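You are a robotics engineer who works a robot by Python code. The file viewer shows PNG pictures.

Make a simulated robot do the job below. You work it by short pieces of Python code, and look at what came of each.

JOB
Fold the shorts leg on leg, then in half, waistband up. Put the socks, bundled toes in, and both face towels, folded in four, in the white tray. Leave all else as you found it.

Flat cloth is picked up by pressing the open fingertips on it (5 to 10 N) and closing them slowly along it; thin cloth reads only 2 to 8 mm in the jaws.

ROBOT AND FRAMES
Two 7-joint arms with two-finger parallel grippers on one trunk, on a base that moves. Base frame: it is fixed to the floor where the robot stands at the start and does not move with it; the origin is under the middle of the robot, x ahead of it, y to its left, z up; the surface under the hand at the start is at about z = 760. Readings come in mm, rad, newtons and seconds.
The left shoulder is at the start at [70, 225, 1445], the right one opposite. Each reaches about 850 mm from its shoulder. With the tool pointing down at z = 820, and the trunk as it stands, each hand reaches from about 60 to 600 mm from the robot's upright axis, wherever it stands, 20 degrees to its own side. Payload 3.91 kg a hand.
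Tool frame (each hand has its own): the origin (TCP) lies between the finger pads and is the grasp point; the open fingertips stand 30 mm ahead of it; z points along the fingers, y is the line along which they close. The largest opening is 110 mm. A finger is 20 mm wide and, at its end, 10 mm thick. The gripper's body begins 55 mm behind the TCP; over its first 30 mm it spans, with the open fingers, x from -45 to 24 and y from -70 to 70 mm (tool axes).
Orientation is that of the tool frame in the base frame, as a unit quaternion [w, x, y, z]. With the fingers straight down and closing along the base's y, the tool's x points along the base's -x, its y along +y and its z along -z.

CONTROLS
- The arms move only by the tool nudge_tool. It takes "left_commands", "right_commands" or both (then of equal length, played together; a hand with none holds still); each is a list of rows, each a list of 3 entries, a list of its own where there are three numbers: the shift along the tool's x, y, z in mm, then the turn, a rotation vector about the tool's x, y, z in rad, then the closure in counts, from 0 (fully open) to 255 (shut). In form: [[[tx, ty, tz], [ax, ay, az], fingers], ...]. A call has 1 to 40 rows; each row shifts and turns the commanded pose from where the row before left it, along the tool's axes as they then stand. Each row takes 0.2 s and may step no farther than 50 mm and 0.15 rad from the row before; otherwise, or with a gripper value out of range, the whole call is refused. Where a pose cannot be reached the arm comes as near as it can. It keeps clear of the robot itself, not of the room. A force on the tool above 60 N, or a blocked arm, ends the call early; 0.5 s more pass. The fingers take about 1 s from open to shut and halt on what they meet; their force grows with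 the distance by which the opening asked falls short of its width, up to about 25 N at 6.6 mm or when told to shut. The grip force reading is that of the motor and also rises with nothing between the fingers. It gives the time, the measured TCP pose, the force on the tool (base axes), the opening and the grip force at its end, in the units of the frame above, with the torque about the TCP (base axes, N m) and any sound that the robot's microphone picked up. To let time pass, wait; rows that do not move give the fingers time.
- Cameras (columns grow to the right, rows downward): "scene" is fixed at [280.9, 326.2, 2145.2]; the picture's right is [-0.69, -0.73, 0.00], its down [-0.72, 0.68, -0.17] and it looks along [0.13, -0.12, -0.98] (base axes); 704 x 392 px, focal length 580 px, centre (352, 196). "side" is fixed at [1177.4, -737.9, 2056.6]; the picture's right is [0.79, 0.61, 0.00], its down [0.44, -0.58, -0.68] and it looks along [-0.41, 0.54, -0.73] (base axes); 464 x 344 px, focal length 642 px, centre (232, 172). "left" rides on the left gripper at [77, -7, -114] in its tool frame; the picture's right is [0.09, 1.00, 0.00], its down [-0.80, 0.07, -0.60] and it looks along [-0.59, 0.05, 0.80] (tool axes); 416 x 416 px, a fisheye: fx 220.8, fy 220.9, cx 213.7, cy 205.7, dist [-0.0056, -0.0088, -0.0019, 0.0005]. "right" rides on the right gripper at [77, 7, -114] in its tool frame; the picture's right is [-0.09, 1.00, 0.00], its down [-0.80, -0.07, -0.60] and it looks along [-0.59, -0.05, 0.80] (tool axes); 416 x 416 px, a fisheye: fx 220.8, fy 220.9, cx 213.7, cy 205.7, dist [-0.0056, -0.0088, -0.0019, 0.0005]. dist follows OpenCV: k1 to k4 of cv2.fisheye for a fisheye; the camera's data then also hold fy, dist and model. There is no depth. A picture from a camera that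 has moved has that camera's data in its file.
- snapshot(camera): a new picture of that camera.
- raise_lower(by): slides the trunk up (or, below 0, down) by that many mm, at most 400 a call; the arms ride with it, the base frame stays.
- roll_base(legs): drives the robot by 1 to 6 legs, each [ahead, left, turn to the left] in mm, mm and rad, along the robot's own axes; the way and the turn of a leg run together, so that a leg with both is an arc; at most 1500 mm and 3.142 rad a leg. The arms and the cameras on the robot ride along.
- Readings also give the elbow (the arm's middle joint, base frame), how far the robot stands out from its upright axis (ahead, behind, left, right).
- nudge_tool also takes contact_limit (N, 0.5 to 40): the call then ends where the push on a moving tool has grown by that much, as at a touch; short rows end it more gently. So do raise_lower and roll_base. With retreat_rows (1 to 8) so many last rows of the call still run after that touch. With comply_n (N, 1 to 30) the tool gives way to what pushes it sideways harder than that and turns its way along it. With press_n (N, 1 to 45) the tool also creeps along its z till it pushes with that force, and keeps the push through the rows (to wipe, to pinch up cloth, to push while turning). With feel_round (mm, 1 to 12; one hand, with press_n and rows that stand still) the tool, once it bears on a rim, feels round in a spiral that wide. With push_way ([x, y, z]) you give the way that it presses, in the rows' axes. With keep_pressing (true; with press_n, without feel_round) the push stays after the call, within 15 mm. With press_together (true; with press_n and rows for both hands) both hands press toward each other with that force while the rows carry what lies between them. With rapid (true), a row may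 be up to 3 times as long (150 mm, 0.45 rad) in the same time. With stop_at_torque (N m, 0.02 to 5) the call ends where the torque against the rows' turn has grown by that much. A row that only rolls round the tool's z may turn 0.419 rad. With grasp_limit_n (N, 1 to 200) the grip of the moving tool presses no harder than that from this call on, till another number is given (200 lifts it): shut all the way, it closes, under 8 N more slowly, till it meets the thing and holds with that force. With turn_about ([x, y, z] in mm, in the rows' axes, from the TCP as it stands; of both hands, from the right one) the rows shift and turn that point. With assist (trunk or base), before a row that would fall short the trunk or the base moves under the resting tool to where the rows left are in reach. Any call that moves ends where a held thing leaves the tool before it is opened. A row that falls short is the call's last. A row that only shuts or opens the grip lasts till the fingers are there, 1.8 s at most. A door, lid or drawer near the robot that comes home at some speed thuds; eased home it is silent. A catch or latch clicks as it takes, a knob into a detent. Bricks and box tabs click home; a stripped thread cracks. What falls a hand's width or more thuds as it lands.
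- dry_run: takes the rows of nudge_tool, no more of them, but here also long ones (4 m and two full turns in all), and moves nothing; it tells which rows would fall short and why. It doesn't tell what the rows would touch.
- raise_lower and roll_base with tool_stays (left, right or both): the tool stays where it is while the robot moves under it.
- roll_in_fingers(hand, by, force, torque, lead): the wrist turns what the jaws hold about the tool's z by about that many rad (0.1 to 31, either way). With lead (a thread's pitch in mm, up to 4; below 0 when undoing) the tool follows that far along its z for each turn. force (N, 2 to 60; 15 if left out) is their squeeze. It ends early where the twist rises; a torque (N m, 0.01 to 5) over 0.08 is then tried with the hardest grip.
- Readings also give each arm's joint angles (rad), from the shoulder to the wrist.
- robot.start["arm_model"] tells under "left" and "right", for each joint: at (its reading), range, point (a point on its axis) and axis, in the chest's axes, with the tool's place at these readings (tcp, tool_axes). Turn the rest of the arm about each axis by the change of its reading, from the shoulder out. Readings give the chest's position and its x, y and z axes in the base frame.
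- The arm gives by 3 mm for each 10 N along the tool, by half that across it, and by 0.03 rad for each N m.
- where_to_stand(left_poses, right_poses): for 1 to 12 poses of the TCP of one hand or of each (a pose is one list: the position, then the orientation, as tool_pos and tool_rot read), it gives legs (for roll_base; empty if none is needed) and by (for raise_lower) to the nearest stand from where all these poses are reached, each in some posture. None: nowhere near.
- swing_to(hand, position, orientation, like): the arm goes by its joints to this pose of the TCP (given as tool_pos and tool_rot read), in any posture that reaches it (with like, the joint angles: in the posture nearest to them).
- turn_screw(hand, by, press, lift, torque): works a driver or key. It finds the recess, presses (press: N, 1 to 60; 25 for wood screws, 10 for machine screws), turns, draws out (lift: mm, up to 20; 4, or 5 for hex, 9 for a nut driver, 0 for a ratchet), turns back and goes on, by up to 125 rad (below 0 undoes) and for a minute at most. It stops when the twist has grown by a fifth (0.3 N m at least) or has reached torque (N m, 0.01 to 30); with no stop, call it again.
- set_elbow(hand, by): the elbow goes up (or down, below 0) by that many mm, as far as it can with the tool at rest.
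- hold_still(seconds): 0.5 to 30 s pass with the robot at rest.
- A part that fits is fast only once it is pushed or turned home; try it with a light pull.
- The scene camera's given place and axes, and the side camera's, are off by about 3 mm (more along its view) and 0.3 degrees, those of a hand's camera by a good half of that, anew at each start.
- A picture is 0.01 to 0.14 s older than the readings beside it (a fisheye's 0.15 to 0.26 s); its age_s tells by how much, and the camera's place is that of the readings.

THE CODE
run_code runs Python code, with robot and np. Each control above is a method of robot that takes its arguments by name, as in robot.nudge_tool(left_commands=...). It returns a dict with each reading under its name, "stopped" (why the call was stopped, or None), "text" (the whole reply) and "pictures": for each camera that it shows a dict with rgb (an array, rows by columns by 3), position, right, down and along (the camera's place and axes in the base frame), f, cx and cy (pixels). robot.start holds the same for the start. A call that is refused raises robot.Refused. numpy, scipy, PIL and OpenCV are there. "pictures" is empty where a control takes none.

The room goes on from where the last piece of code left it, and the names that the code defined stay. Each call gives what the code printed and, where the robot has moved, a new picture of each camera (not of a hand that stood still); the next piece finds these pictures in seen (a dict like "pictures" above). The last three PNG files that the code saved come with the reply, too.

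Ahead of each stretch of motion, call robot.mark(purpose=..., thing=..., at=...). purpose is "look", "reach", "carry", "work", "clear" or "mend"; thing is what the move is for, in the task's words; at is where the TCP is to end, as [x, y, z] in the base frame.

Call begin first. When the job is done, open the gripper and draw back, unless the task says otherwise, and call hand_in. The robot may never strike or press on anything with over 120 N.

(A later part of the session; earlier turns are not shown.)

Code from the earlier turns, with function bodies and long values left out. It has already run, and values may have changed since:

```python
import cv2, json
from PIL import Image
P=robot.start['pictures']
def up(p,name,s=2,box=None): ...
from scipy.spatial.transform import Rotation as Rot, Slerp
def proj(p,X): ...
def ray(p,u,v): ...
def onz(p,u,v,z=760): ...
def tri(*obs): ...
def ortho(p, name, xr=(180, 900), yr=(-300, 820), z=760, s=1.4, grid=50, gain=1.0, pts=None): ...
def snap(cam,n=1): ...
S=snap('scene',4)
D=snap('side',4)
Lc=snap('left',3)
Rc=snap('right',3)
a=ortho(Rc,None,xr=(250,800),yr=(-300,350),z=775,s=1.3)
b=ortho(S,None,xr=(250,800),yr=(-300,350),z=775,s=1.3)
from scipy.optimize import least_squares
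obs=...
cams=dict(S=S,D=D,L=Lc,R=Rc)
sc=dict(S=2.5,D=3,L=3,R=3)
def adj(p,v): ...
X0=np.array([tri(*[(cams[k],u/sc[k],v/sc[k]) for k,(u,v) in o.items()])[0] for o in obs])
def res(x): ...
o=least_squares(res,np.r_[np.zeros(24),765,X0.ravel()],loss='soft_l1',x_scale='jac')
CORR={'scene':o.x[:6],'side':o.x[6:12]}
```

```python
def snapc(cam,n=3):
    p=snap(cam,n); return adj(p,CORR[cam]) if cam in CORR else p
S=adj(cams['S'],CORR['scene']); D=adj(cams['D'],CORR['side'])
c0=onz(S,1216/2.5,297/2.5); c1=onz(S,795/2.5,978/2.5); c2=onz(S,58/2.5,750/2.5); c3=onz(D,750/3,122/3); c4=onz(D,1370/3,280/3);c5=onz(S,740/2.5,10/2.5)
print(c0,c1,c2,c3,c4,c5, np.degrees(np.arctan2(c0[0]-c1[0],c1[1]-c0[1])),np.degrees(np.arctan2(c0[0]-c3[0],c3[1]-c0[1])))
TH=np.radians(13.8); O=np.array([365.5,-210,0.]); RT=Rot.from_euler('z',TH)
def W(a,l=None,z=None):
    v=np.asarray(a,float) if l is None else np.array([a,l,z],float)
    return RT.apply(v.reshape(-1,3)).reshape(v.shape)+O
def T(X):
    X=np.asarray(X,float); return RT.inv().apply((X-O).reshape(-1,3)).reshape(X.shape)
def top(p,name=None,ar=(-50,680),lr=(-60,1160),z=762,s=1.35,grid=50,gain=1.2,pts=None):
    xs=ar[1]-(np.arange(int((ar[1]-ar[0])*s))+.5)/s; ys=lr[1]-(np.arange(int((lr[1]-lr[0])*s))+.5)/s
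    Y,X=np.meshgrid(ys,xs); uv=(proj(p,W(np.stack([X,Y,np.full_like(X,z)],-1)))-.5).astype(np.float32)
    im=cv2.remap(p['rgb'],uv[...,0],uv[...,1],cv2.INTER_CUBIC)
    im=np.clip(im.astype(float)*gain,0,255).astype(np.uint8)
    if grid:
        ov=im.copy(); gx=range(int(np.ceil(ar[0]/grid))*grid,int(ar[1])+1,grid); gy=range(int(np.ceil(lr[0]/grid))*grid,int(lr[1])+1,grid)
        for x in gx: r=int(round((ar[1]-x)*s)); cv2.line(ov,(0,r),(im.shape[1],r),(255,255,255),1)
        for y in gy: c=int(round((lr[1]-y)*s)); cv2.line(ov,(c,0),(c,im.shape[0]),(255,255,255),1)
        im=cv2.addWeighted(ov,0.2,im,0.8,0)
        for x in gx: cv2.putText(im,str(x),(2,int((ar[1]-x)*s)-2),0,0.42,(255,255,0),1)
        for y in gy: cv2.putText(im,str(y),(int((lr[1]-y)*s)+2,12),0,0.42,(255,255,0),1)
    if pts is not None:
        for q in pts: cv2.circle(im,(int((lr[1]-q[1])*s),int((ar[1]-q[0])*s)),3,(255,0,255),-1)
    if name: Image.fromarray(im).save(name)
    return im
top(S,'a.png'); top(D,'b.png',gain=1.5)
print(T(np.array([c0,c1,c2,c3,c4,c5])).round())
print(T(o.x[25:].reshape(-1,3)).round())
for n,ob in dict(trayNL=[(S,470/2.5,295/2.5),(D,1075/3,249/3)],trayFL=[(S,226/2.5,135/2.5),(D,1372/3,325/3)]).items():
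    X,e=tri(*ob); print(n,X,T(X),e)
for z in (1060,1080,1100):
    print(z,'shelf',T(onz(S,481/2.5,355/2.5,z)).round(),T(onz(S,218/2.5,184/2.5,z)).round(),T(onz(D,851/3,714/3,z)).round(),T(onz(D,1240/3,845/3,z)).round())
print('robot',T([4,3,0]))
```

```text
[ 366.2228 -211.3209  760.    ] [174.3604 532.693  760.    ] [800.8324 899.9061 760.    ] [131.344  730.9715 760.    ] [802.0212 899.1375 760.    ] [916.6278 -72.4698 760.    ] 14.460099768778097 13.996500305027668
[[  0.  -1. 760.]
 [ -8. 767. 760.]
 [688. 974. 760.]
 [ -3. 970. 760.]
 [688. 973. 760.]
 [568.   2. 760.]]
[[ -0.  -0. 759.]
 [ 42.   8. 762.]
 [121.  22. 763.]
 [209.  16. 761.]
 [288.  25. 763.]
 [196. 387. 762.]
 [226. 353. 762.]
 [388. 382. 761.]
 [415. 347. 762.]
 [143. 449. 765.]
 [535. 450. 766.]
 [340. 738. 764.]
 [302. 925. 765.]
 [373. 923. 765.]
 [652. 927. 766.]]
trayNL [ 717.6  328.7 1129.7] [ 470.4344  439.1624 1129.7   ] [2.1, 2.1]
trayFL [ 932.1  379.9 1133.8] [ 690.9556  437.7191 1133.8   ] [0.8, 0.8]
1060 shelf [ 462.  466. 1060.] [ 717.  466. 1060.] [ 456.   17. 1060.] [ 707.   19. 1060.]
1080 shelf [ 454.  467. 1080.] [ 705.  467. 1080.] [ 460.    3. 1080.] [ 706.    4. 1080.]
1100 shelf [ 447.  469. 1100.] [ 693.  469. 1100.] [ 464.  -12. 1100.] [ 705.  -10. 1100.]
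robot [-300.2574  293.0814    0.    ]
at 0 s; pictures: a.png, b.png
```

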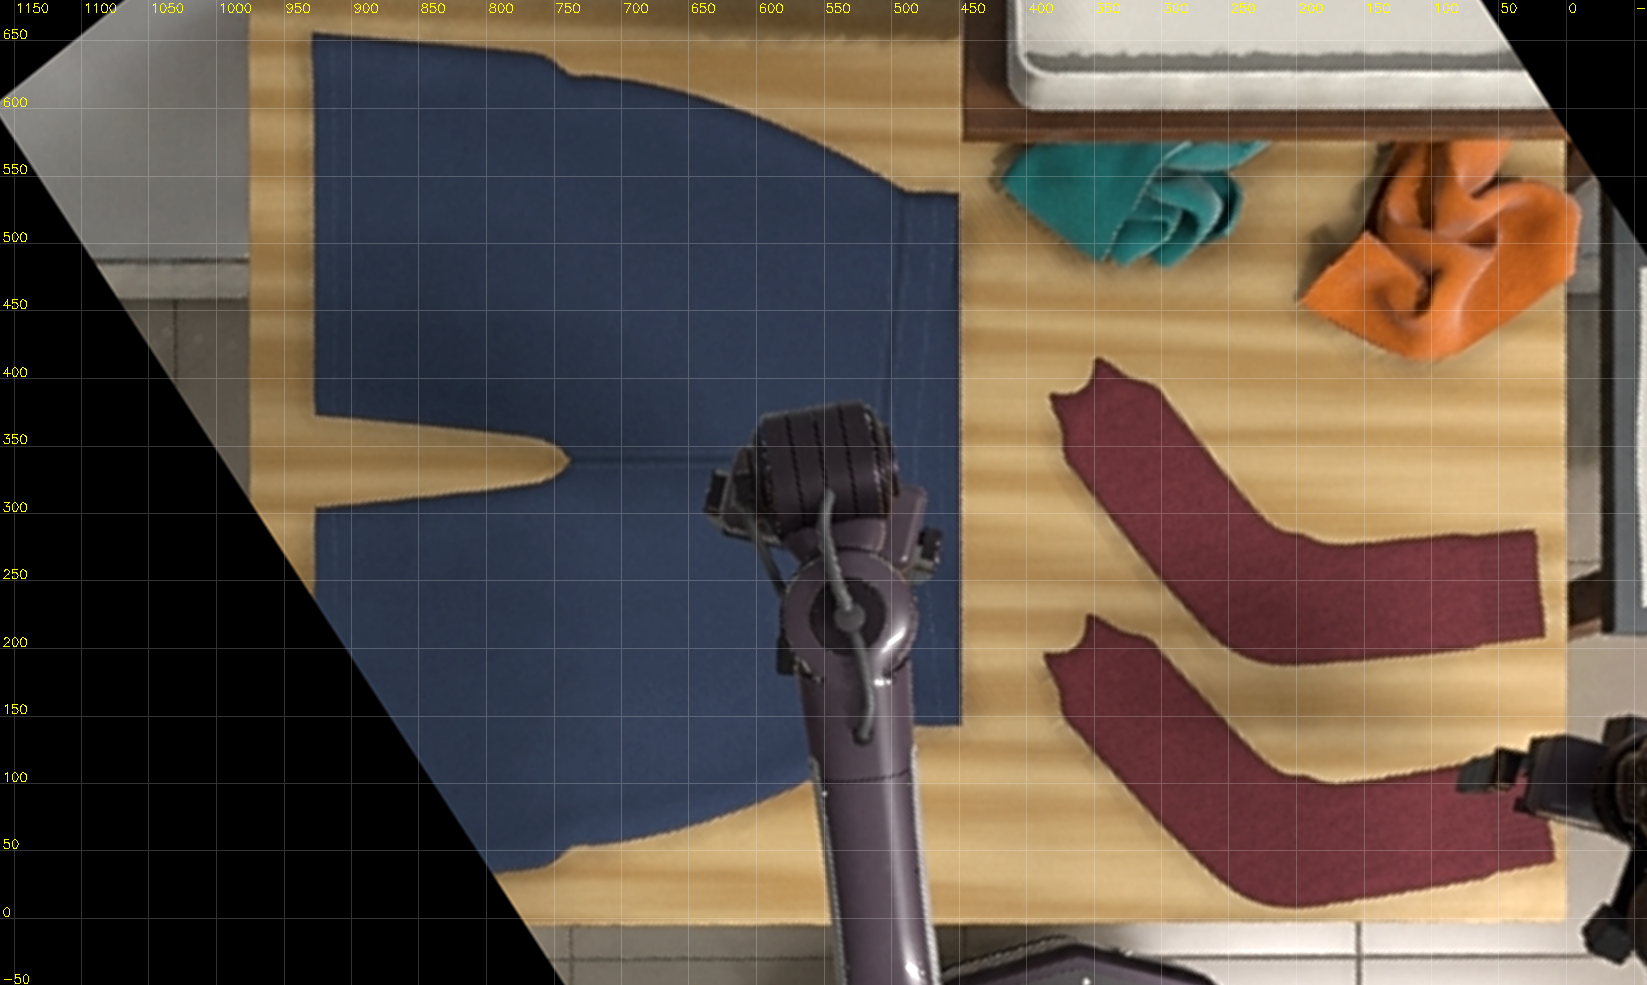

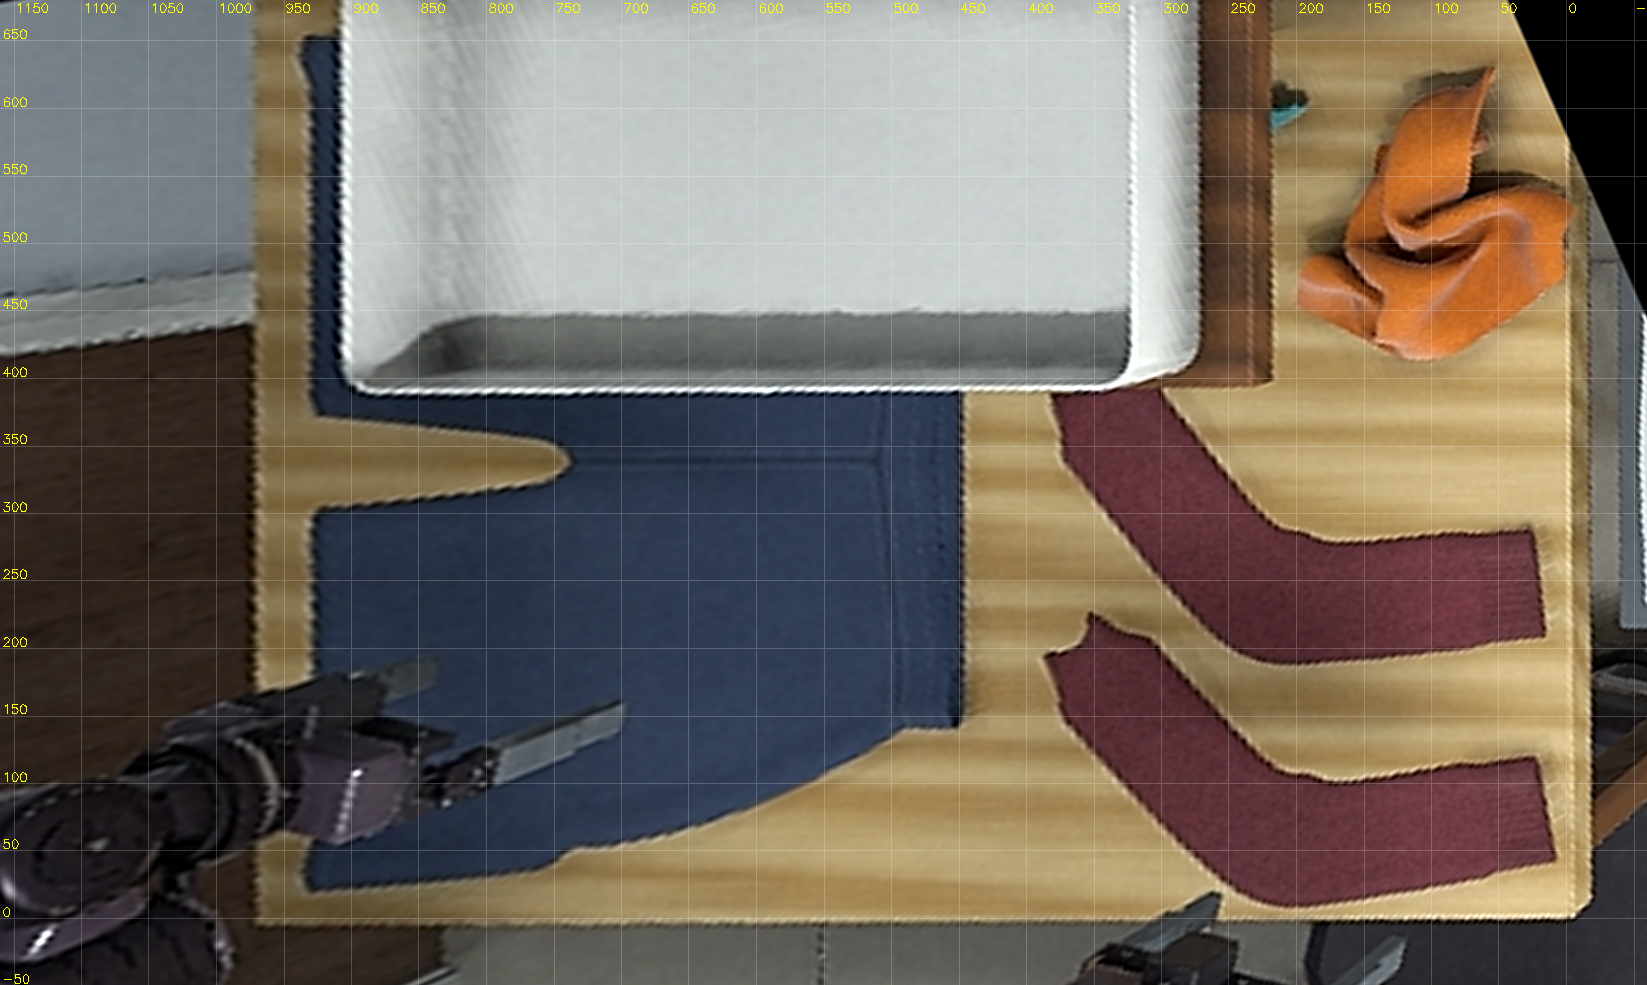

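```python
AM=robot.start['arm_model']
ST=dict(robot.start)
def fk(h,q,full=False):
    m=AM[h]; R=np.eye(3); t=np.zeros(3); pts=[]; axs=[]
    for i in range(7):
        a=np.array(m['axis'][i]); a=a/np.linalg.norm(a); p=np.array(m['point'][i])
        pts.append(R@p+t); axs.append(R@a)
        Ri=Rot.from_rotvec(a*(q[i]-m['at'][i])).as_matrix()
        t=R@(p-Ri@p)+t; R=R@Ri
    pos=R@np.array(m['tcp'])+t; Rt=R@np.array(m['tool_axes']).T
    return (pos,Rt,np.array(pts),np.array(axs)) if full else (pos,Rt)
def ik(h,pos,Rm,q0=None,n=80):
    m=AM[h]; rg=np.array(m['range']); q=np.array(m['at'] if q0 is None else q0,float)
    for _ in range(n):
        p,R,pts,axs=fk(h,q,True)
        e=np.r_[pos-p,200*Rot.from_matrix(Rm@R.T).as_rotvec()]
        if np.linalg.norm(e)<.3: break
        J=np.vstack([np.cross(axs,p-pts).T,200*axs.T])
        for _2 in range(3):
            dq=J.T@np.linalg.solve(J@J.T+200*np.eye(6),e*min(1,60/np.linalg.norm(e)))
            bad=((q+dq<rg[:,0]+.03)&(dq<0))|((q+dq>rg[:,1]-.03)&(dq>0))
            if not bad.any(): break
            J[:,bad]=0
        q=np.clip(q+dq,rg[:,0]+.03,rg[:,1]-.03)
    return q,np.linalg.norm(e)
RD=Rot.from_matrix(np.diag([-1.,1,-1]))
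def ori(yaw=0,tilt=0,tdir=0):
    # table frame: yaw of the down-pointing tool; fingers lean by tilt toward table direction tdir (deg)
    ax=np.array([np.sin(np.radians(tdir)),-np.cos(np.radians(tdir)),0])
    return Rot.from_rotvec(ax*np.radians(tilt))*Rot.from_euler('z',yaw,degrees=True)*RD
def reach(h,tip,R,stand,q0=None):
    # stand=(a,l,heading deg, trunk z) ; tip = fingertip in table frame
    Rb=Rot.from_euler('z',stand[2],degrees=True); c=np.array([stand[0],stand[1],stand[3]])
    tcp=np.array(tip)-30*R.as_matrix()[:,2]
    q,e=ik(h,Rb.inv().apply(tcp-c),(Rb.inv()*R).as_matrix(),q0)
    pts=Rb.apply(fk(h,q,True)[2])+c
    return q,e,pts
for st in [(-100,690,0,1250),(-60,690,0,1250),(-100,690,0,1150),(-150,690,0,1150)]:
    for h,tip in (('left',(630,900,760)),('right',(520,475,760)),('left',(40,900,770)),('right',(150,475,770))):
        q,e,pts=reach(h,tip,ori(),st); print(st,h,tip,round(e,1),q.round(2),pts[3].round())
# column and base
for z in (250,300,350): print(z,onz(D,178/3,770/3,z).round(),onz(D,290/3,678/3,z).round(),onz(D,105/3,718/3,z).round())
print(tri((S,1215/2.5,525/2.5),(Rc,690/3,120/3)))
up(S,'a.png',6,(230,0,440,170)); up(D,'b.png',6,(100,160,380,344))
```

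```text
(-100, 690, 0, 1250) left (630, 900, 760) 86.0 [ 1.07 -0.04  0.02  0.16  0.19 -1.18 -0.15] [ 239.  902. 1126.]
(-100, 690, 0, 1250) right (520, 475, 760) 0.0 [ 0.64 -0.   -0.01  0.86 -0.08 -1.51  0.09] [ 162.  465. 1023.]
(-100, 690, 0, 1250) left (40, 900, 770) 44.9 [-0.88 -0.32  0.21  2.34 -0.31 -1.59 -0.07] [-241.  822. 1052.]
(-100, 690, 0, 1250) right (150, 475, 770) 0.1 [-0.69  0.03 -0.03  2.27 -0.04 -1.58  0.08] [-210.  456. 1006.]
(-60, 690, 0, 1250) left (630, 900, 760) 16.6 [ 1.   -0.01 -0.02  0.29 -0.05 -1.23  0.07] [ 269.  910. 1105.]
(-60, 690, 0, 1250) right (520, 475, 760) 0.0 [ 0.47 -0.   -0.01  1.12 -0.08 -1.59  0.09] [160. 466. 992.]
(-60, 690, 0, 1250) left (40, 900, 770) 77.8 [-0.87 -0.23  0.14  2.37 -0.12 -1.74 -0.14] [-206.  848. 1047.]
(-60, 690, 0, 1250) right (150, 475, 770) 0.0 [-0.85  0.05 -0.04  2.35 -0.03 -1.49  0.09] [-206.  449. 1038.]
(-100, 690, 0, 1150) left (630, 900, 760) 29.5 [ 1.1  -0.06  0.01  0.38  0.31 -1.45 -0.26] [ 242.  897. 1033.]
(-100, 690, 0, 1150) right (520, 475, 760) 0.0 [ 0.65 -0.02  0.01  1.13 -0.08 -1.78  0.08] [164. 468. 924.]
(-100, 690, 0, 1150) left (40, 900, 770) 78.7 [-0.67  0.49 -0.4   2.44  0.63 -1.92 -0.02] [-186. 1049.  929.]
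(-100, 690, 0, 1150) right (150, 475, 770) 38.4 [-0.54 -0.22  0.12  2.38 -0.49 -1.88  0.26] [-167.  527.  888.]
(-150, 690, 0, 1150) left (630, 900, 760) 91.6 [ 1.06 -0.09 -0.07  0.45  0.73 -1.44 -0.61] [ 186.  886. 1022.]
(-150, 690, 0, 1150) right (520, 475, 760) 0.0 [ 0.88 -0.01 -0.    0.76 -0.07 -1.64  0.08] [160. 467. 975.]
(-150, 690, 0, 1150) left (40, 900, 770) 52.9 [-0.57  0.46 -0.36  2.44  0.65 -1.96 -0.09] [-214. 1041.  911.]
(-150, 690, 0, 1150) right (150, 475, 770) 0.0 [-0.43  0.01 -0.04  2.39 -0.02 -1.97  0.05] [-189.  462.  868.]
250 [-64. -83. 250.] [-59.  88. 250.] [-187.  -85.  250.]
300 [ -30. -101.  300.] [-24.  65. 300.] [-149. -103.  300.]
350 [   5. -119.  350.] [ 10.  42. 350.] [-111. -121.  350.]
(array([246.3, -81. , 600.2]), [49.3, 49.3])
at 0 s; pictures: a.png, b.png
```

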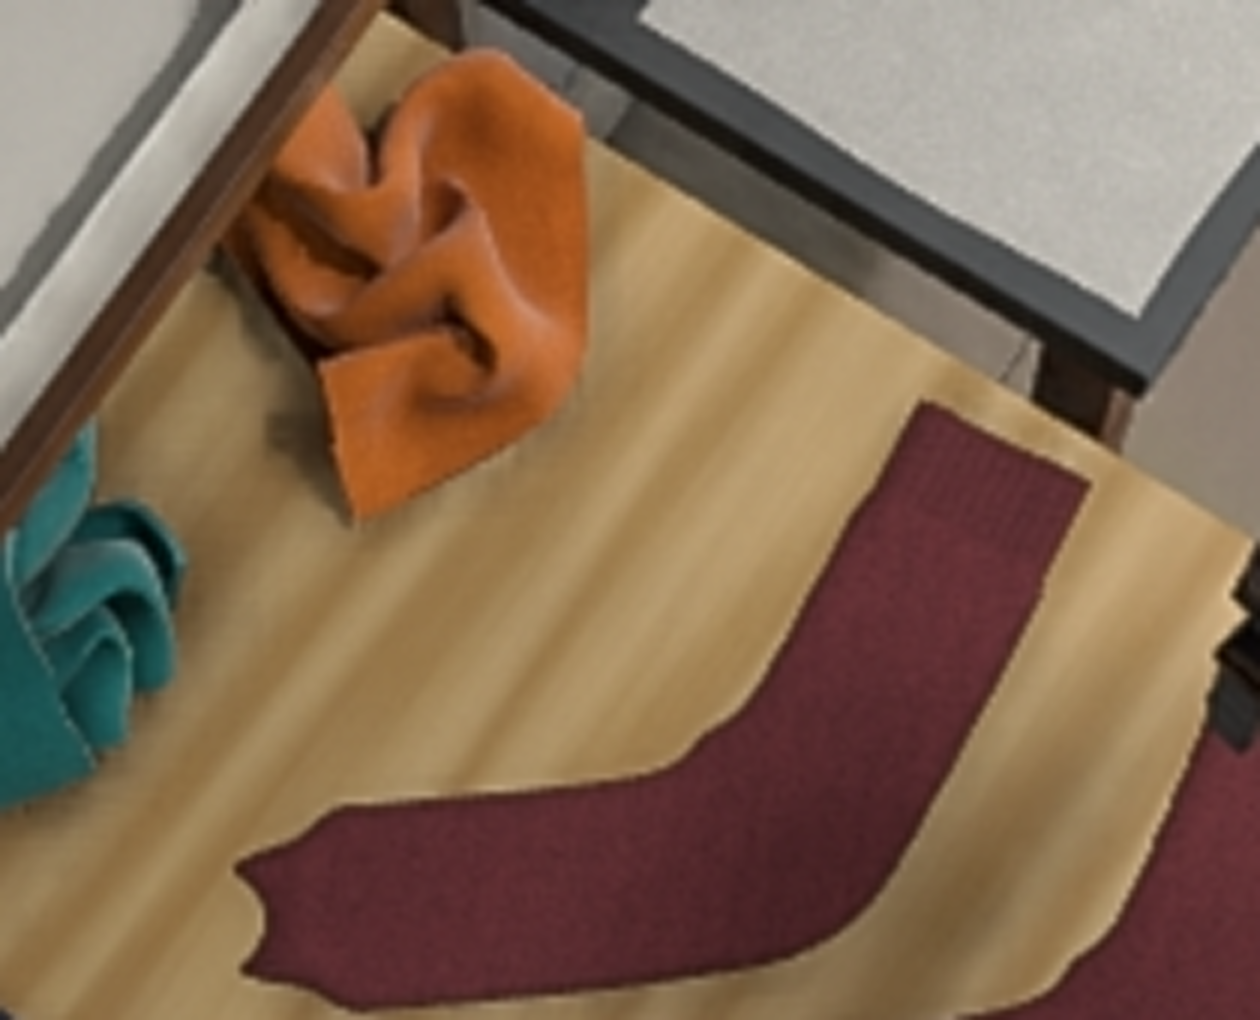

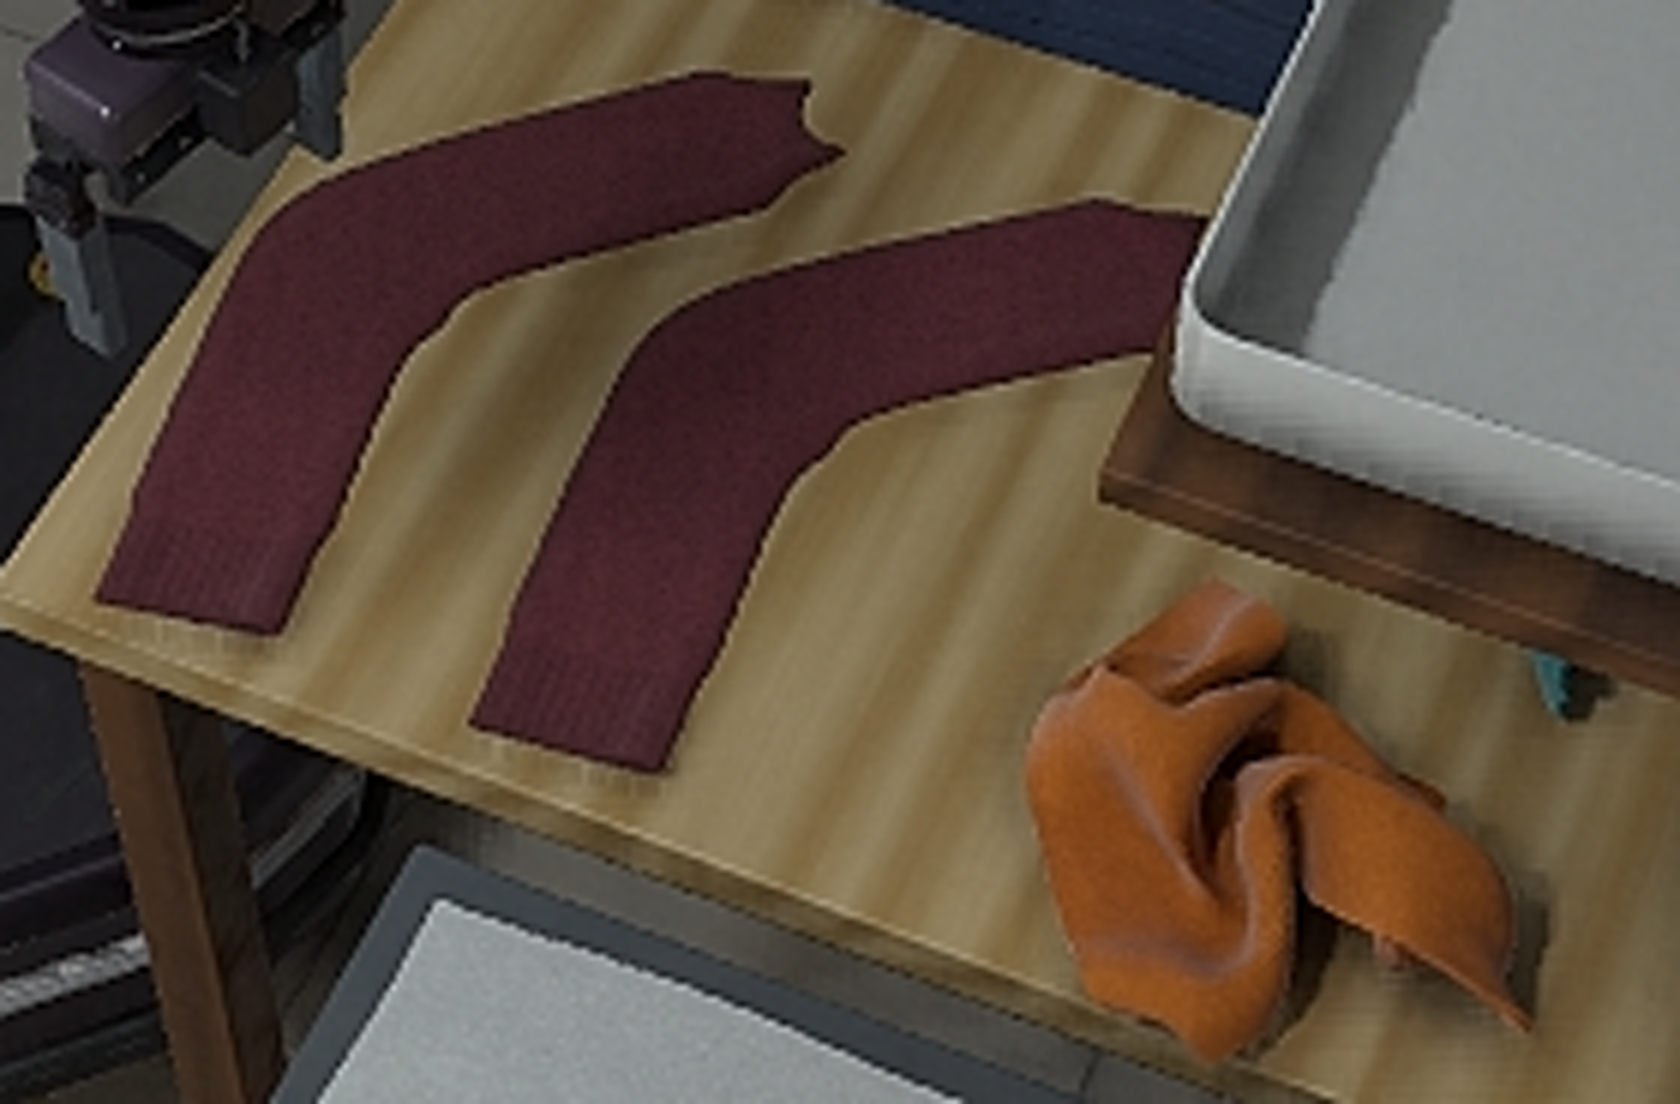

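```python
def upd(r):
    for k,v in r.items():
        if k!='pictures': ST[k]=v
    return r
def q2R(q): return Rot.from_quat([q[1],q[2],q[3],q[0]])
def pose(h):
    R=RT.inv()*q2R(ST[h+'_tool_rot']); return T(ST[h+'_tool_pos'])+30*R.as_matrix()[:,2],R
def stand():
    x,y,hd=ST['robot x, y, heading']; t=T([x,y,0]); return (t[0],t[1],np.degrees(hd-TH),ST['chest position'][2])
def cnt(w): return int(np.clip(round(255*(1-w/110)),0,255))
GW={'left':110,'right':110}
def show(r=None):
    if r is not None: print('stopped:',r['stopped'], [l for l in r['text'].split('\n') if not l.startswith(('left_','right_','time_s','trunk','robot x','stands','chest'))])
    for h in('left','right'):
        p,R=pose(h); print(h,'tip',p.round(1),'z',R.as_matrix()[:,2].round(2),'x',R.as_matrix()[:,0].round(2),'w',ST[h+'_width'],'gf',ST[h+'_gripper_force'],'F',RT.inv().apply(ST[h+'_wrist_force']).round(1),'elb',T(ST[h+'_elbow']).round(),'q',np.round(ST[h+'_joint angles'],2))
    print('stand',np.round(stand(),1),'t',ST['time_s'])
def torows(h,seq,start=None):
    p,R=start or pose(h); p=p-30*R.as_matrix()[:,2]; rows=[]
    for tip,R2,w in seq:
        p2=np.array(tip,float)-30*R2.as_matrix()[:,2]
        rows.append([R.inv().apply(p2-p).round(3).tolist(),(R.inv()*R2).as_rotvec().round(5).tolist(),cnt(w)]); p,R=p2,R2
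    return rows
from scipy.interpolate import PchipInterpolator
def curve(h,wps,n=None,step=35,rstep=0.12,ease=True,knots=None,start=None):
    # smooth path of the fingertips through wps=[(tip,R or None,width or None)]
    p,R=start or pose(h); Ps=[p];Rs=[R];Ws=[GW[h]]
    for wp in wps:
        wp=list(wp)+[None]*(3-len(wp))
        Ps.append(np.array(wp[0],float)); Rs.append(wp[1] if wp[1] is not None else Rs[-1]); Ws.append(wp[2] if wp[2] is not None else Ws[-1])
    d=[max(np.linalg.norm(Ps[i+1]-Ps[i])/step,(Rs[i].inv()*Rs[i+1]).magnitude()/rstep,0.3) for i in range(len(wps))]
    k=np.r_[0,np.cumsum(d)]; tot=k[-1]; k=k/tot if knots is None else np.array(knots,float)
    if n is None: n=int(np.ceil(tot*(1.2 if ease else 1)))+1
    t=np.arange(1,n+1)/n
    if ease: t=0.6*t+0.4*(3*t**2-2*t**3)
    t=np.clip(t,0,1)
    PP=PchipInterpolator(k,np.array(Ps))(t); RR=Slerp(k,Rot.concatenate(Rs))(t); WW=np.interp(t,k,Ws)
    return [(PP[i],RR[i],WW[i]) for i in range(n)]
def play(left=None,right=None,dry=False,quiet=False,**kw):
    seqs={h:s for h,s in(('left',left),('right',right)) if s}
    n=max(len(s) for s in seqs.values())
    seqs={h:list(s)+[s[-1]]*(n-len(s)) for h,s in seqs.items()}
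    rows={h:torows(h,s) for h,s in seqs.items()}
    for h in rows:
        mx=max(np.linalg.norm(r[0]) for r in rows[h]); mr=max(np.linalg.norm(r[1]) for r in rows[h])
        assert dry or kw.get('rapid') or (mx<=50 and mr<=.15),(h,mx,mr)
    if dry:
        r=robot.dry_run(**{h+'_commands':rows[h][:40] for h in rows}); print('DRY',n,r['text']); return r
    for i in range(0,n,40):
        r=upd(robot.nudge_tool(**{h+'_commands':rows[h][i:i+40] for h in rows},**kw))
        if r['stopped']: break
    for h in seqs: GW[h]=seqs[h][-1][2]
    if not quiet or r['stopped']: show(r)
    return r
def mark(purpose,thing,tip):
    robot.mark(purpose=purpose,thing=thing,at=[float(round(v,1)) for v in W(np.array(tip,float)+[0,0,30])])
def goto(a,l,hd,**kw):
    s=stand(); d=Rot.from_euler('z',-s[2],degrees=True).apply([a-s[0],l-s[1],0])[:2]; w=np.radians(hd-s[2])
    V=np.eye(2) if abs(w)<1e-4 else np.array([[np.sin(w),-(1-np.cos(w))],[1-np.cos(w),np.sin(w)]])/w
    v=np.linalg.solve(V,d); r=upd(robot.roll_base(legs=[[float(v[0]),float(v[1]),float(w)]],**kw)); show(r); return r
for zt in (1445,1380,1330):
  for ar,pts in((-340,[('left',(55,898,762)),('right',(172,478,762)),('left',(-90,898,790)),('right',(25,478,790)),('left',(0,898,930)),('left',(110,898,990)),('right',(110,478,900))]),(-130,[('left',(320,898,990)),('right',(320,478,880)),('left',(470,898,775)),('right',(355,478,775))])):
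    print(zt,ar,[round(reach(h,t,ori(90 if h=='left' else -90),(ar,655,0,zt))[1]) for h,t in pts])
# table leg
for z in (700,720,740): print(T(onz(D,342/3,815/3,z)).round(),T(onz(D,380/3,828/3,z)).round(),T(onz(D,412/3,840/3,z)).round())
print('wall left',T(onz(D,680/3,187/3,0)),T(onz(D,170/3,55/3,0)))
```

```text
1445 -340 [0, 0, 0, 0, 0, 0, 0]
1445 -130 [0, 0, 40, 0]
1380 -340 [0, 0, 0, 0, 0, 2, 0]
1380 -130 [2, 0, 0, 0]
1330 -340 [0, 0, 0, 0, 0, 69, 0]
1330 -130 [69, 0, 0, 0]
[ 27.  10. 700.] [ 62.  11. 700.] [ 93.  12. 700.]
[ 36.  -1. 720.] [ 71.   1. 720.] [101.   1. 720.]
[ 46. -11. 740.] [ 80. -10. 740.] [109. -10. 740.]
wall left [-432.7557 1731.4209    0.    ] [-1466.3522  1714.2426     0.    ]
at 0 s; pictures: none, as the robot has not moved
```

```python
mark('reach','shorts',(55,898,800))
goto(-340,665,0)
show(upd(robot.raise_lower(by=-60)))
RL=ori(90); RR_=ori(-90)
sl=curve('left',[((56,900,815),RL,42)],n=15); sr=curve('right',[((172,476,815),RR_,42)],n=15)
play(sl,sr,dry=True)
```

```text
stopped: None []
left tip [ 122.8 1048.8  959.5] z [-0. -0. -1.] x [-1.   -0.01  0.  ] w 110.0 gf 0.1 F [ 1.4  0.8 -0.4] elb [-214.  916. 1152.] q [ 0.15  0.06  0.35  1.55  0.06 -1.71 -0.42]
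right tip [ 82.5 548.8 935.7] z [-0. -0. -1.] x [-1. -0.  0.] w 110.0 gf 0.0 F [ 1.7 -0.3 -0.5] elb [-265.  442. 1144.] q [-0.04  0.01 -0.29  1.7  -0.01 -1.66  0.3 ]
stand [-344.7  664.     0.3 1444.8] t 3.1
stopped: None []
left tip [ 122.9 1047.9  900.2] z [-0. -0. -1.] x [-1.   -0.01  0.  ] w 110.0 gf 0.2 F [-0.   0.4 -0.6] elb [-214.  916. 1092.] q [ 0.15  0.06  0.35  1.55  0.06 -1.71 -0.42]
right tip [ 82.7 548.2 876.3] z [-0.  0. -1.] x [-1. -0.  0.] w 110.0 gf 0.0 F [2.6 0.7 0.1] elb [-265.  442. 1085.] q [-0.03  0.01 -0.29  1.7   0.   -1.66  0.29]
stand [-344.7  664.     0.2 1385. ] t 4.4
DRY 15 every row is in reach
at 4 s; pictures: scene, right, left, side
```

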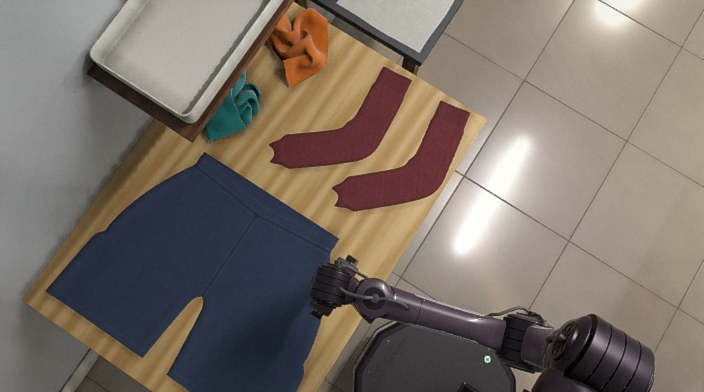

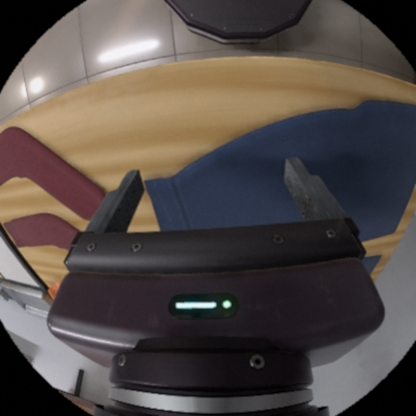

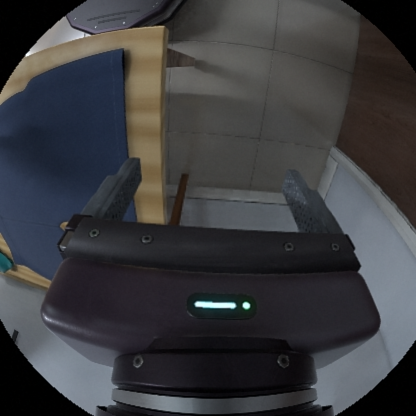

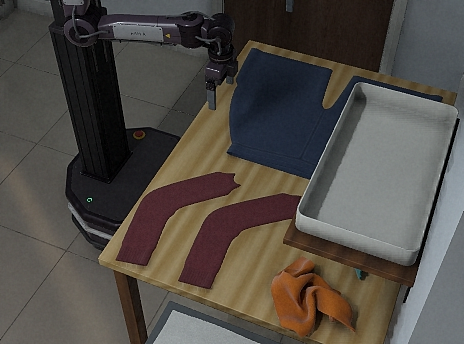

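```python
Lc=snapc('left');Rc=snapc('right')
a=top(Lc,None,ar=(-30,200),lr=(760,1000),z=764,s=3,grid=20,gain=1.5); b=top(Rc,None,ar=(60,290),lr=(400,640),z=764,s=3,grid=20,gain=1.5)
Image.fromarray(np.hstack([a,b])).save('a.png')
```

```text
at 4 s; pictures: a.png
```

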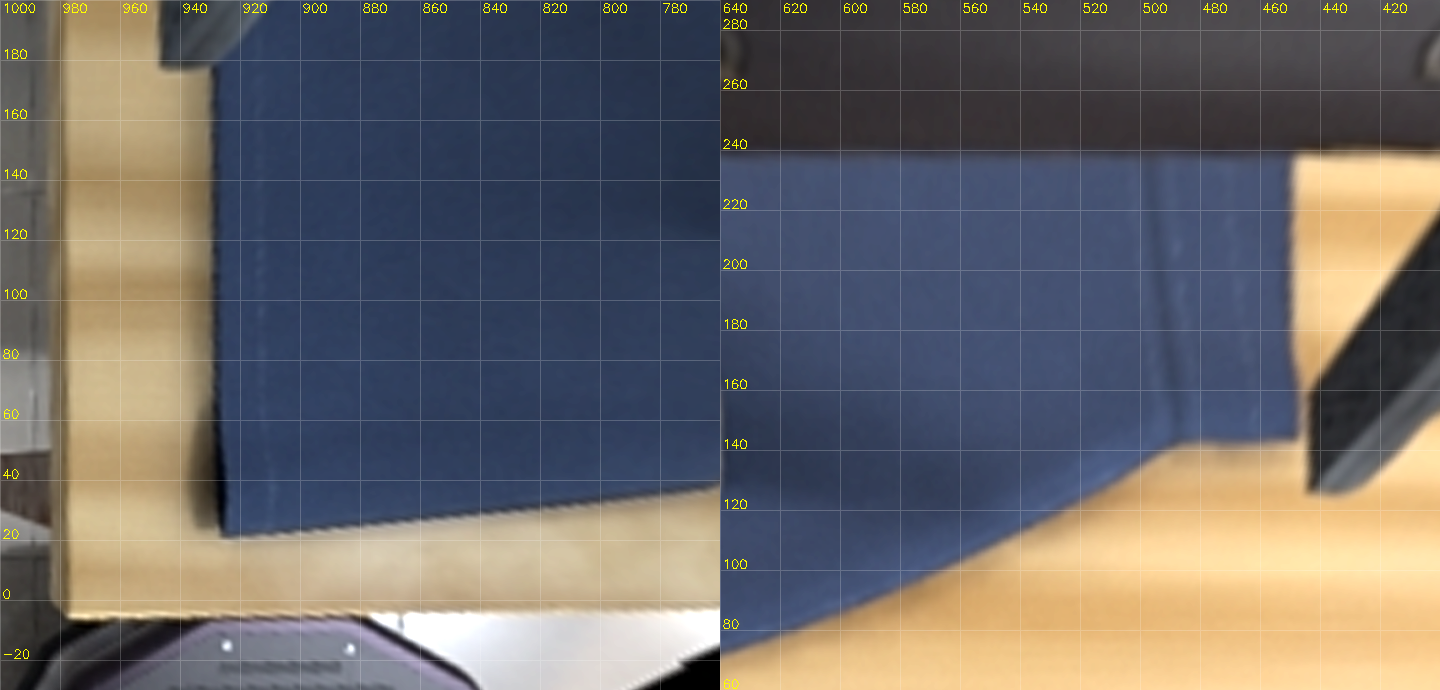

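```python
def hold(h,n=1,w=None):
    p,R=pose(h); return [(p,R,GW[h] if w is None else w)]*n
def pinchrows(h,still=4,dw=6):
    p,R=pose(h); w=GW[h]; ws=[w]*still
    while w>0: w=max(0,w-dw) if w-dw>3.5 else 0; ws.append(w)
    return [(p,R,w) for w in ws+[0,0]]
mark('reach','shorts',(56,900,765))
sl=curve('left',[((56,905,815),RL,44),((56,900,772),RL,44)],n=18,knots=[0,.75,1]); sr=curve('right',[((174,478,815),RR_,44),((176,474,772),RR_,44)],n=18,knots=[0,.75,1])
play(sl,sr)
Lc=snapc('left',1);Rc=snapc('right',1)
r=play(pinchrows('left',5),pinchrows('right',5),press_n=7)
def two(name='a.png',s=2.5,box=(60,0,360,260)):
    ims=[cv2.resize(snapc(c,2)['rgb'][box[1]:box[3],box[0]:box[2]],None,fx=s,fy=s,interpolation=cv2.INTER_CUBIC) for c in('left','right')]
    Image.fromarray(np.clip(np.hstack(ims)*1.3,0,255).astype(np.uint8)).save(name)
two()
```

```text
stopped: stopped in row 1 (left hand): the arm was blocked (arm near the robot's body); the commanded pose is now the measured one ["left joints allow a turn about the tool's z of: [3.665, 0.0]", "right joints allow a turn about the tool's z of: [3.665, -0.175]", 'stops so far: 1', "stopped in row 1 (left hand): the arm was blocked (arm near the robot's body); the commanded pose is now the measured one"]
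left tip [ 123.4 1048.   899.9] z [-0. -0. -1.] x [-1.   -0.01  0.  ] w 107.0 gf 0.1 F [-0.1  0.3 -0.5] elb [-213.  915. 1092.] q [ 0.15  0.06  0.35  1.55  0.06 -1.71 -0.42]
right tip [ 82.8 548.2 876.3] z [-0. -0. -1.] x [-1. -0.  0.] w 107.0 gf 0.1 F [ 2.1  0.4 -0.4] elb [-265.  442. 1085.] q [-0.03  0.01 -0.29  1.7   0.   -1.66  0.29]
stand [-344.7  664.     0.2 1385. ] t 5.3
stopped: None ["left joints allow a turn about the tool's z of: [4.363, -5.934]", "right joints allow a turn about the tool's z of: [2.443, -5.236]", 'stops so far: 1']
left tip [ 123.1 1048.2  856.3] z [-0. -0. -1.] x [-1.   -0.01  0.  ] w 0.0 gf 18.9 F [-0.5  0.8  0.5] elb [-214.  913. 1092.] q [ 0.15  0.06  0.36  1.43  0.06 -1.59 -0.42]
right tip [ 82.7 548.1 832.1] z [-0.  0. -1.] x [-1. -0.  0.] w 0.0 gf 17.8 F [ 1.   0.3 -1.2] elb [-264.  443. 1085.] q [-0.03  0.01 -0.29  1.57  0.   -1.54  0.29]
stand [-344.7  664.     0.2 1385. ] t 9.4
at 9 s; pictures: scene, right, left, side, a.png
```

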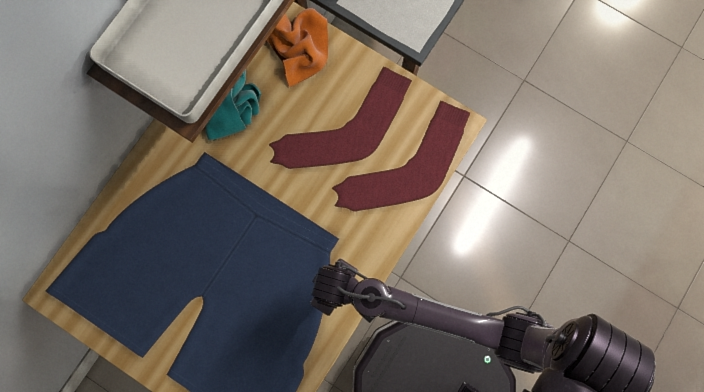

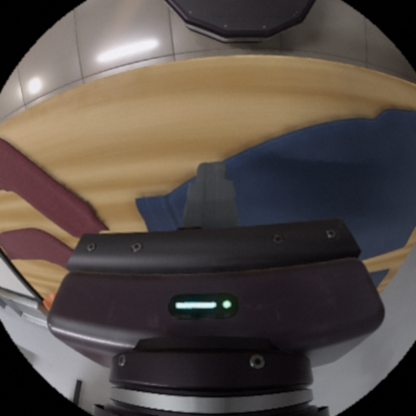

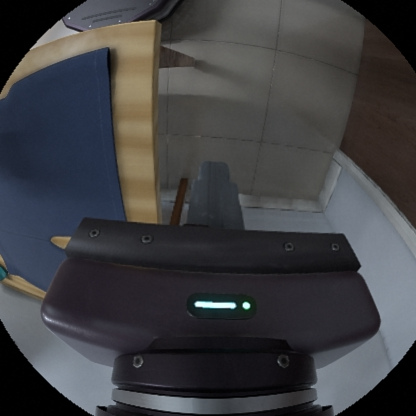

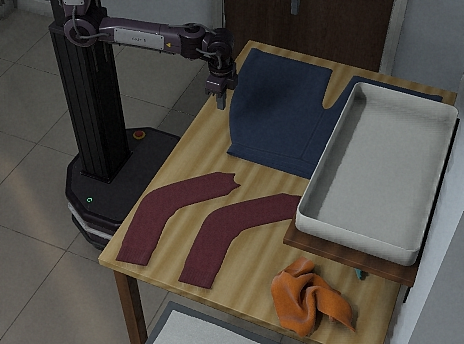

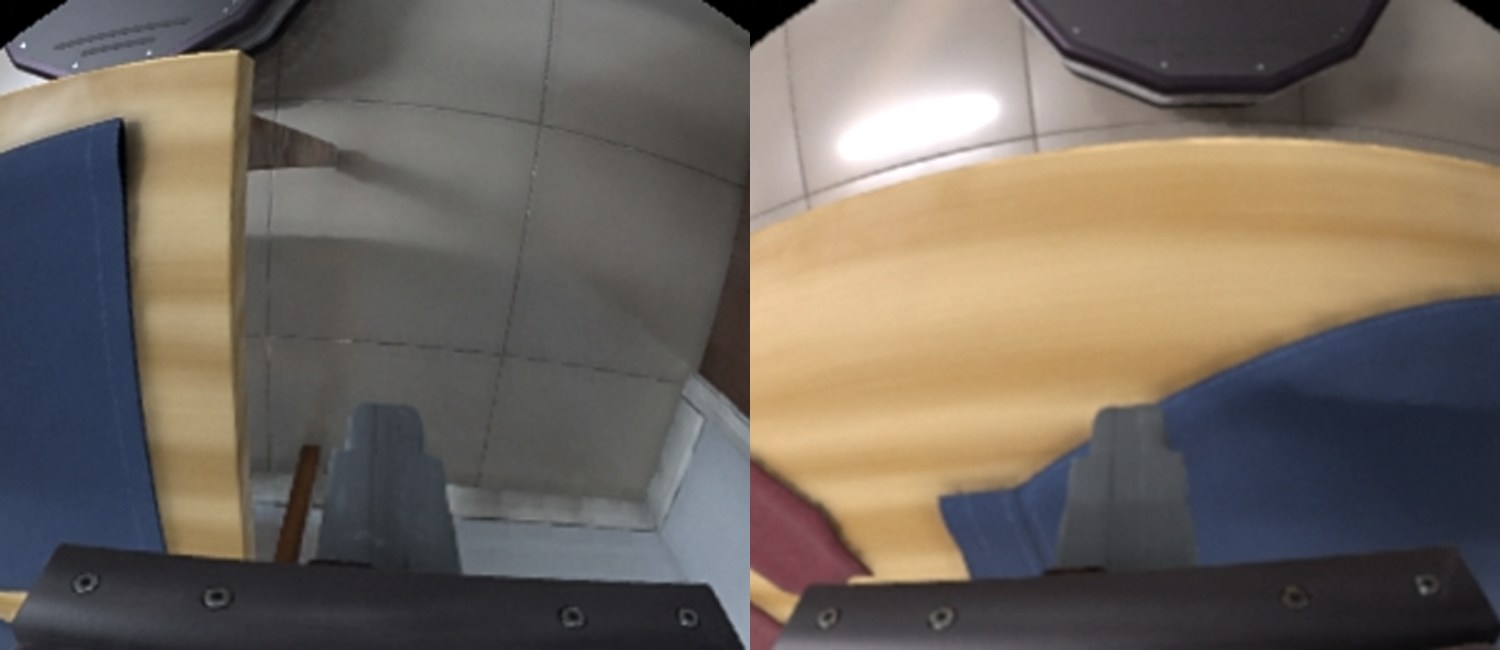

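```python
_play=play
class Stop(Exception): pass
def play(left=None,right=None,ok=False,**kw):
    r=_play(left,right,**kw)
    if r.get('stopped') and not ok and not kw.get('dry'): raise Stop(r['stopped'])
    return r
show(upd(robot.start) if False else None)
mark('reach','shorts',(56,900,765))
sl=curve('left',[((60,915,808),RL,44),((56,900,772),RL,44)],n=18,knots=[0,.75,1]); sr=curve('right',[((170,482,805),RR_,44),((176,474,772),RR_,44)],n=18,knots=[0,.75,1])
play(sl,sr,dry=True)
play(sl,sr)
two()
```

```text
left tip [ 123.1 1048.2  856.3] z [-0. -0. -1.] x [-1.   -0.01  0.  ] w 0.0 gf 18.9 F [-0.5  0.8  0.5] elb [-214.  913. 1092.] q [ 0.15  0.06  0.36  1.43  0.06 -1.59 -0.42]
right tip [ 82.7 548.1 832.1] z [-0.  0. -1.] x [-1. -0.  0.] w 0.0 gf 17.8 F [ 1.   0.3 -1.2] elb [-264.  443. 1085.] q [-0.03  0.01 -0.29  1.57  0.   -1.54  0.29]
stand [-344.7  664.     0.2 1385. ] t 9.4
DRY 18 every row is in reach
stopped: None ["left joints allow a turn about the tool's z of: [6.283, -0.175]", "right joints allow a turn about the tool's z of: [0.0, -6.283]", 'stops so far: 1']
left tip [ 54.9 899.2 773. ] z [-0.  0. -1.] x [ 0. -1. -0.] w 44.0 gf 0.1 F [1.5 0.5 0.8] elb [-283.  851. 1087.] q [-0.09 -0.13  0.04  1.47  0.58 -1.33  0.95]
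right tip [174.8 473.4 772.6] z [-0. -0. -1.] x [-0.  1. -0.] w 44.0 gf 0.2 F [ 2.3  0.4 -1.2] elb [-160.  487. 1111.] q [ 0.33 -0.16  0.04  0.97  0.56 -1.25  1.06]
stand [-344.7  664.     0.2 1385.2] t 14.6
at 15 s; pictures: scene, right, left, side, a.png
```

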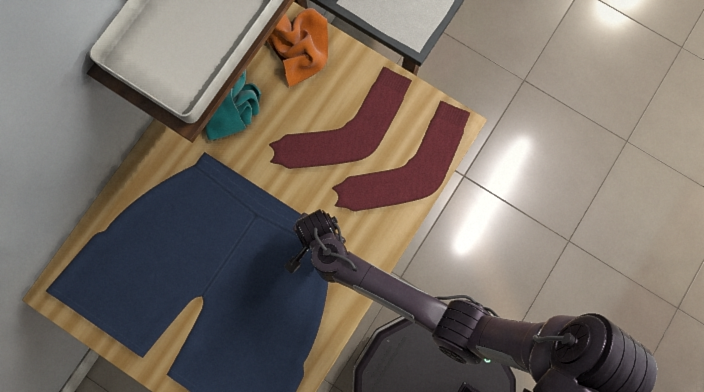

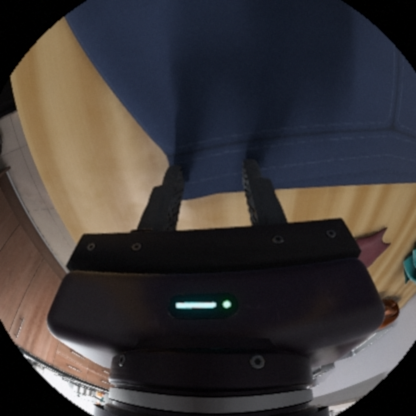

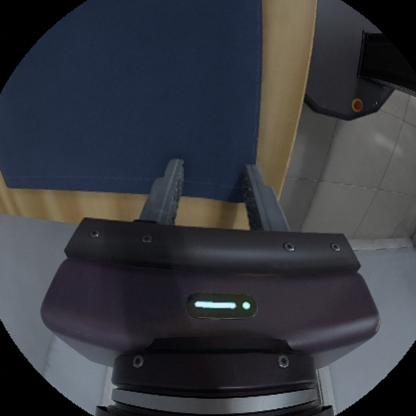

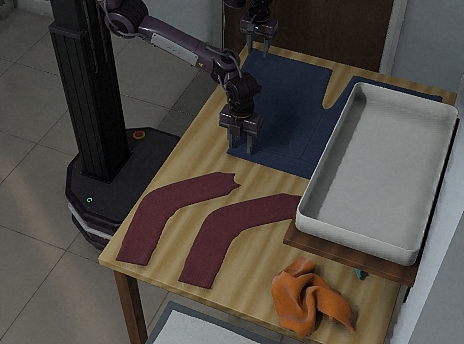

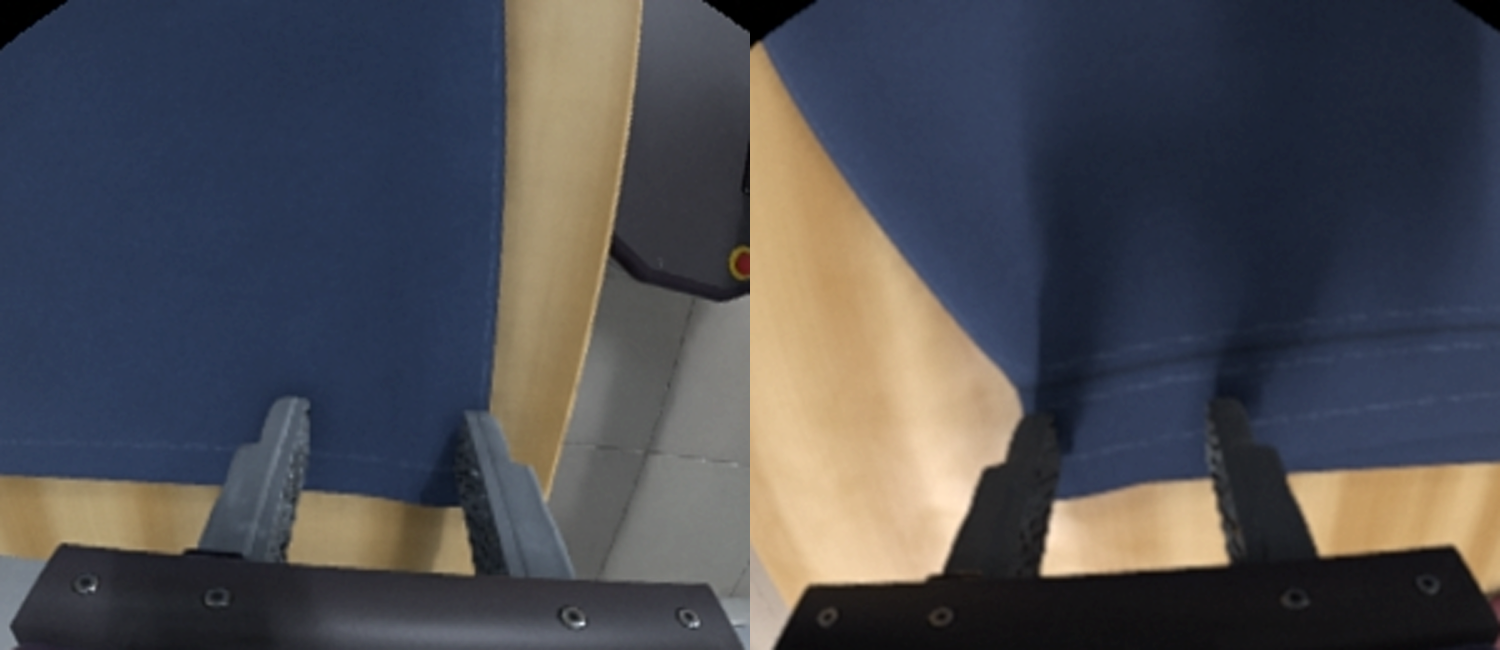

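```python
r=play(pinchrows('left',6),pinchrows('right',6),press_n=7)
two()
```

```text
stopped: None ["left joints allow a turn about the tool's z of: [6.283, 0.0]", "right joints allow a turn about the tool's z of: [0.0, -6.283]", 'stops so far: 1']
left tip [ 54.6 898.9 762.7] z [ 0.  0. -1.] x [ 0. -1. -0.] w 7.0 gf 3.3 F [-0.3 -0.8  6.8] elb [-280.  846. 1088.] q [-0.08 -0.15  0.06  1.43  0.56 -1.29  0.95]
right tip [176.9 473.8 763.3] z [ 0. -0. -1.] x [-0.  1. -0.] w 8.8 gf 23.2 F [1.6 1.1 6.9] elb [-152.  488. 1115.] q [ 0.35 -0.17  0.07  0.91  0.53 -1.21  1.07]
stand [-344.7  664.     0.2 1385.2] t 24.0
at 24 s; pictures: scene, right, left, side, a.png
```

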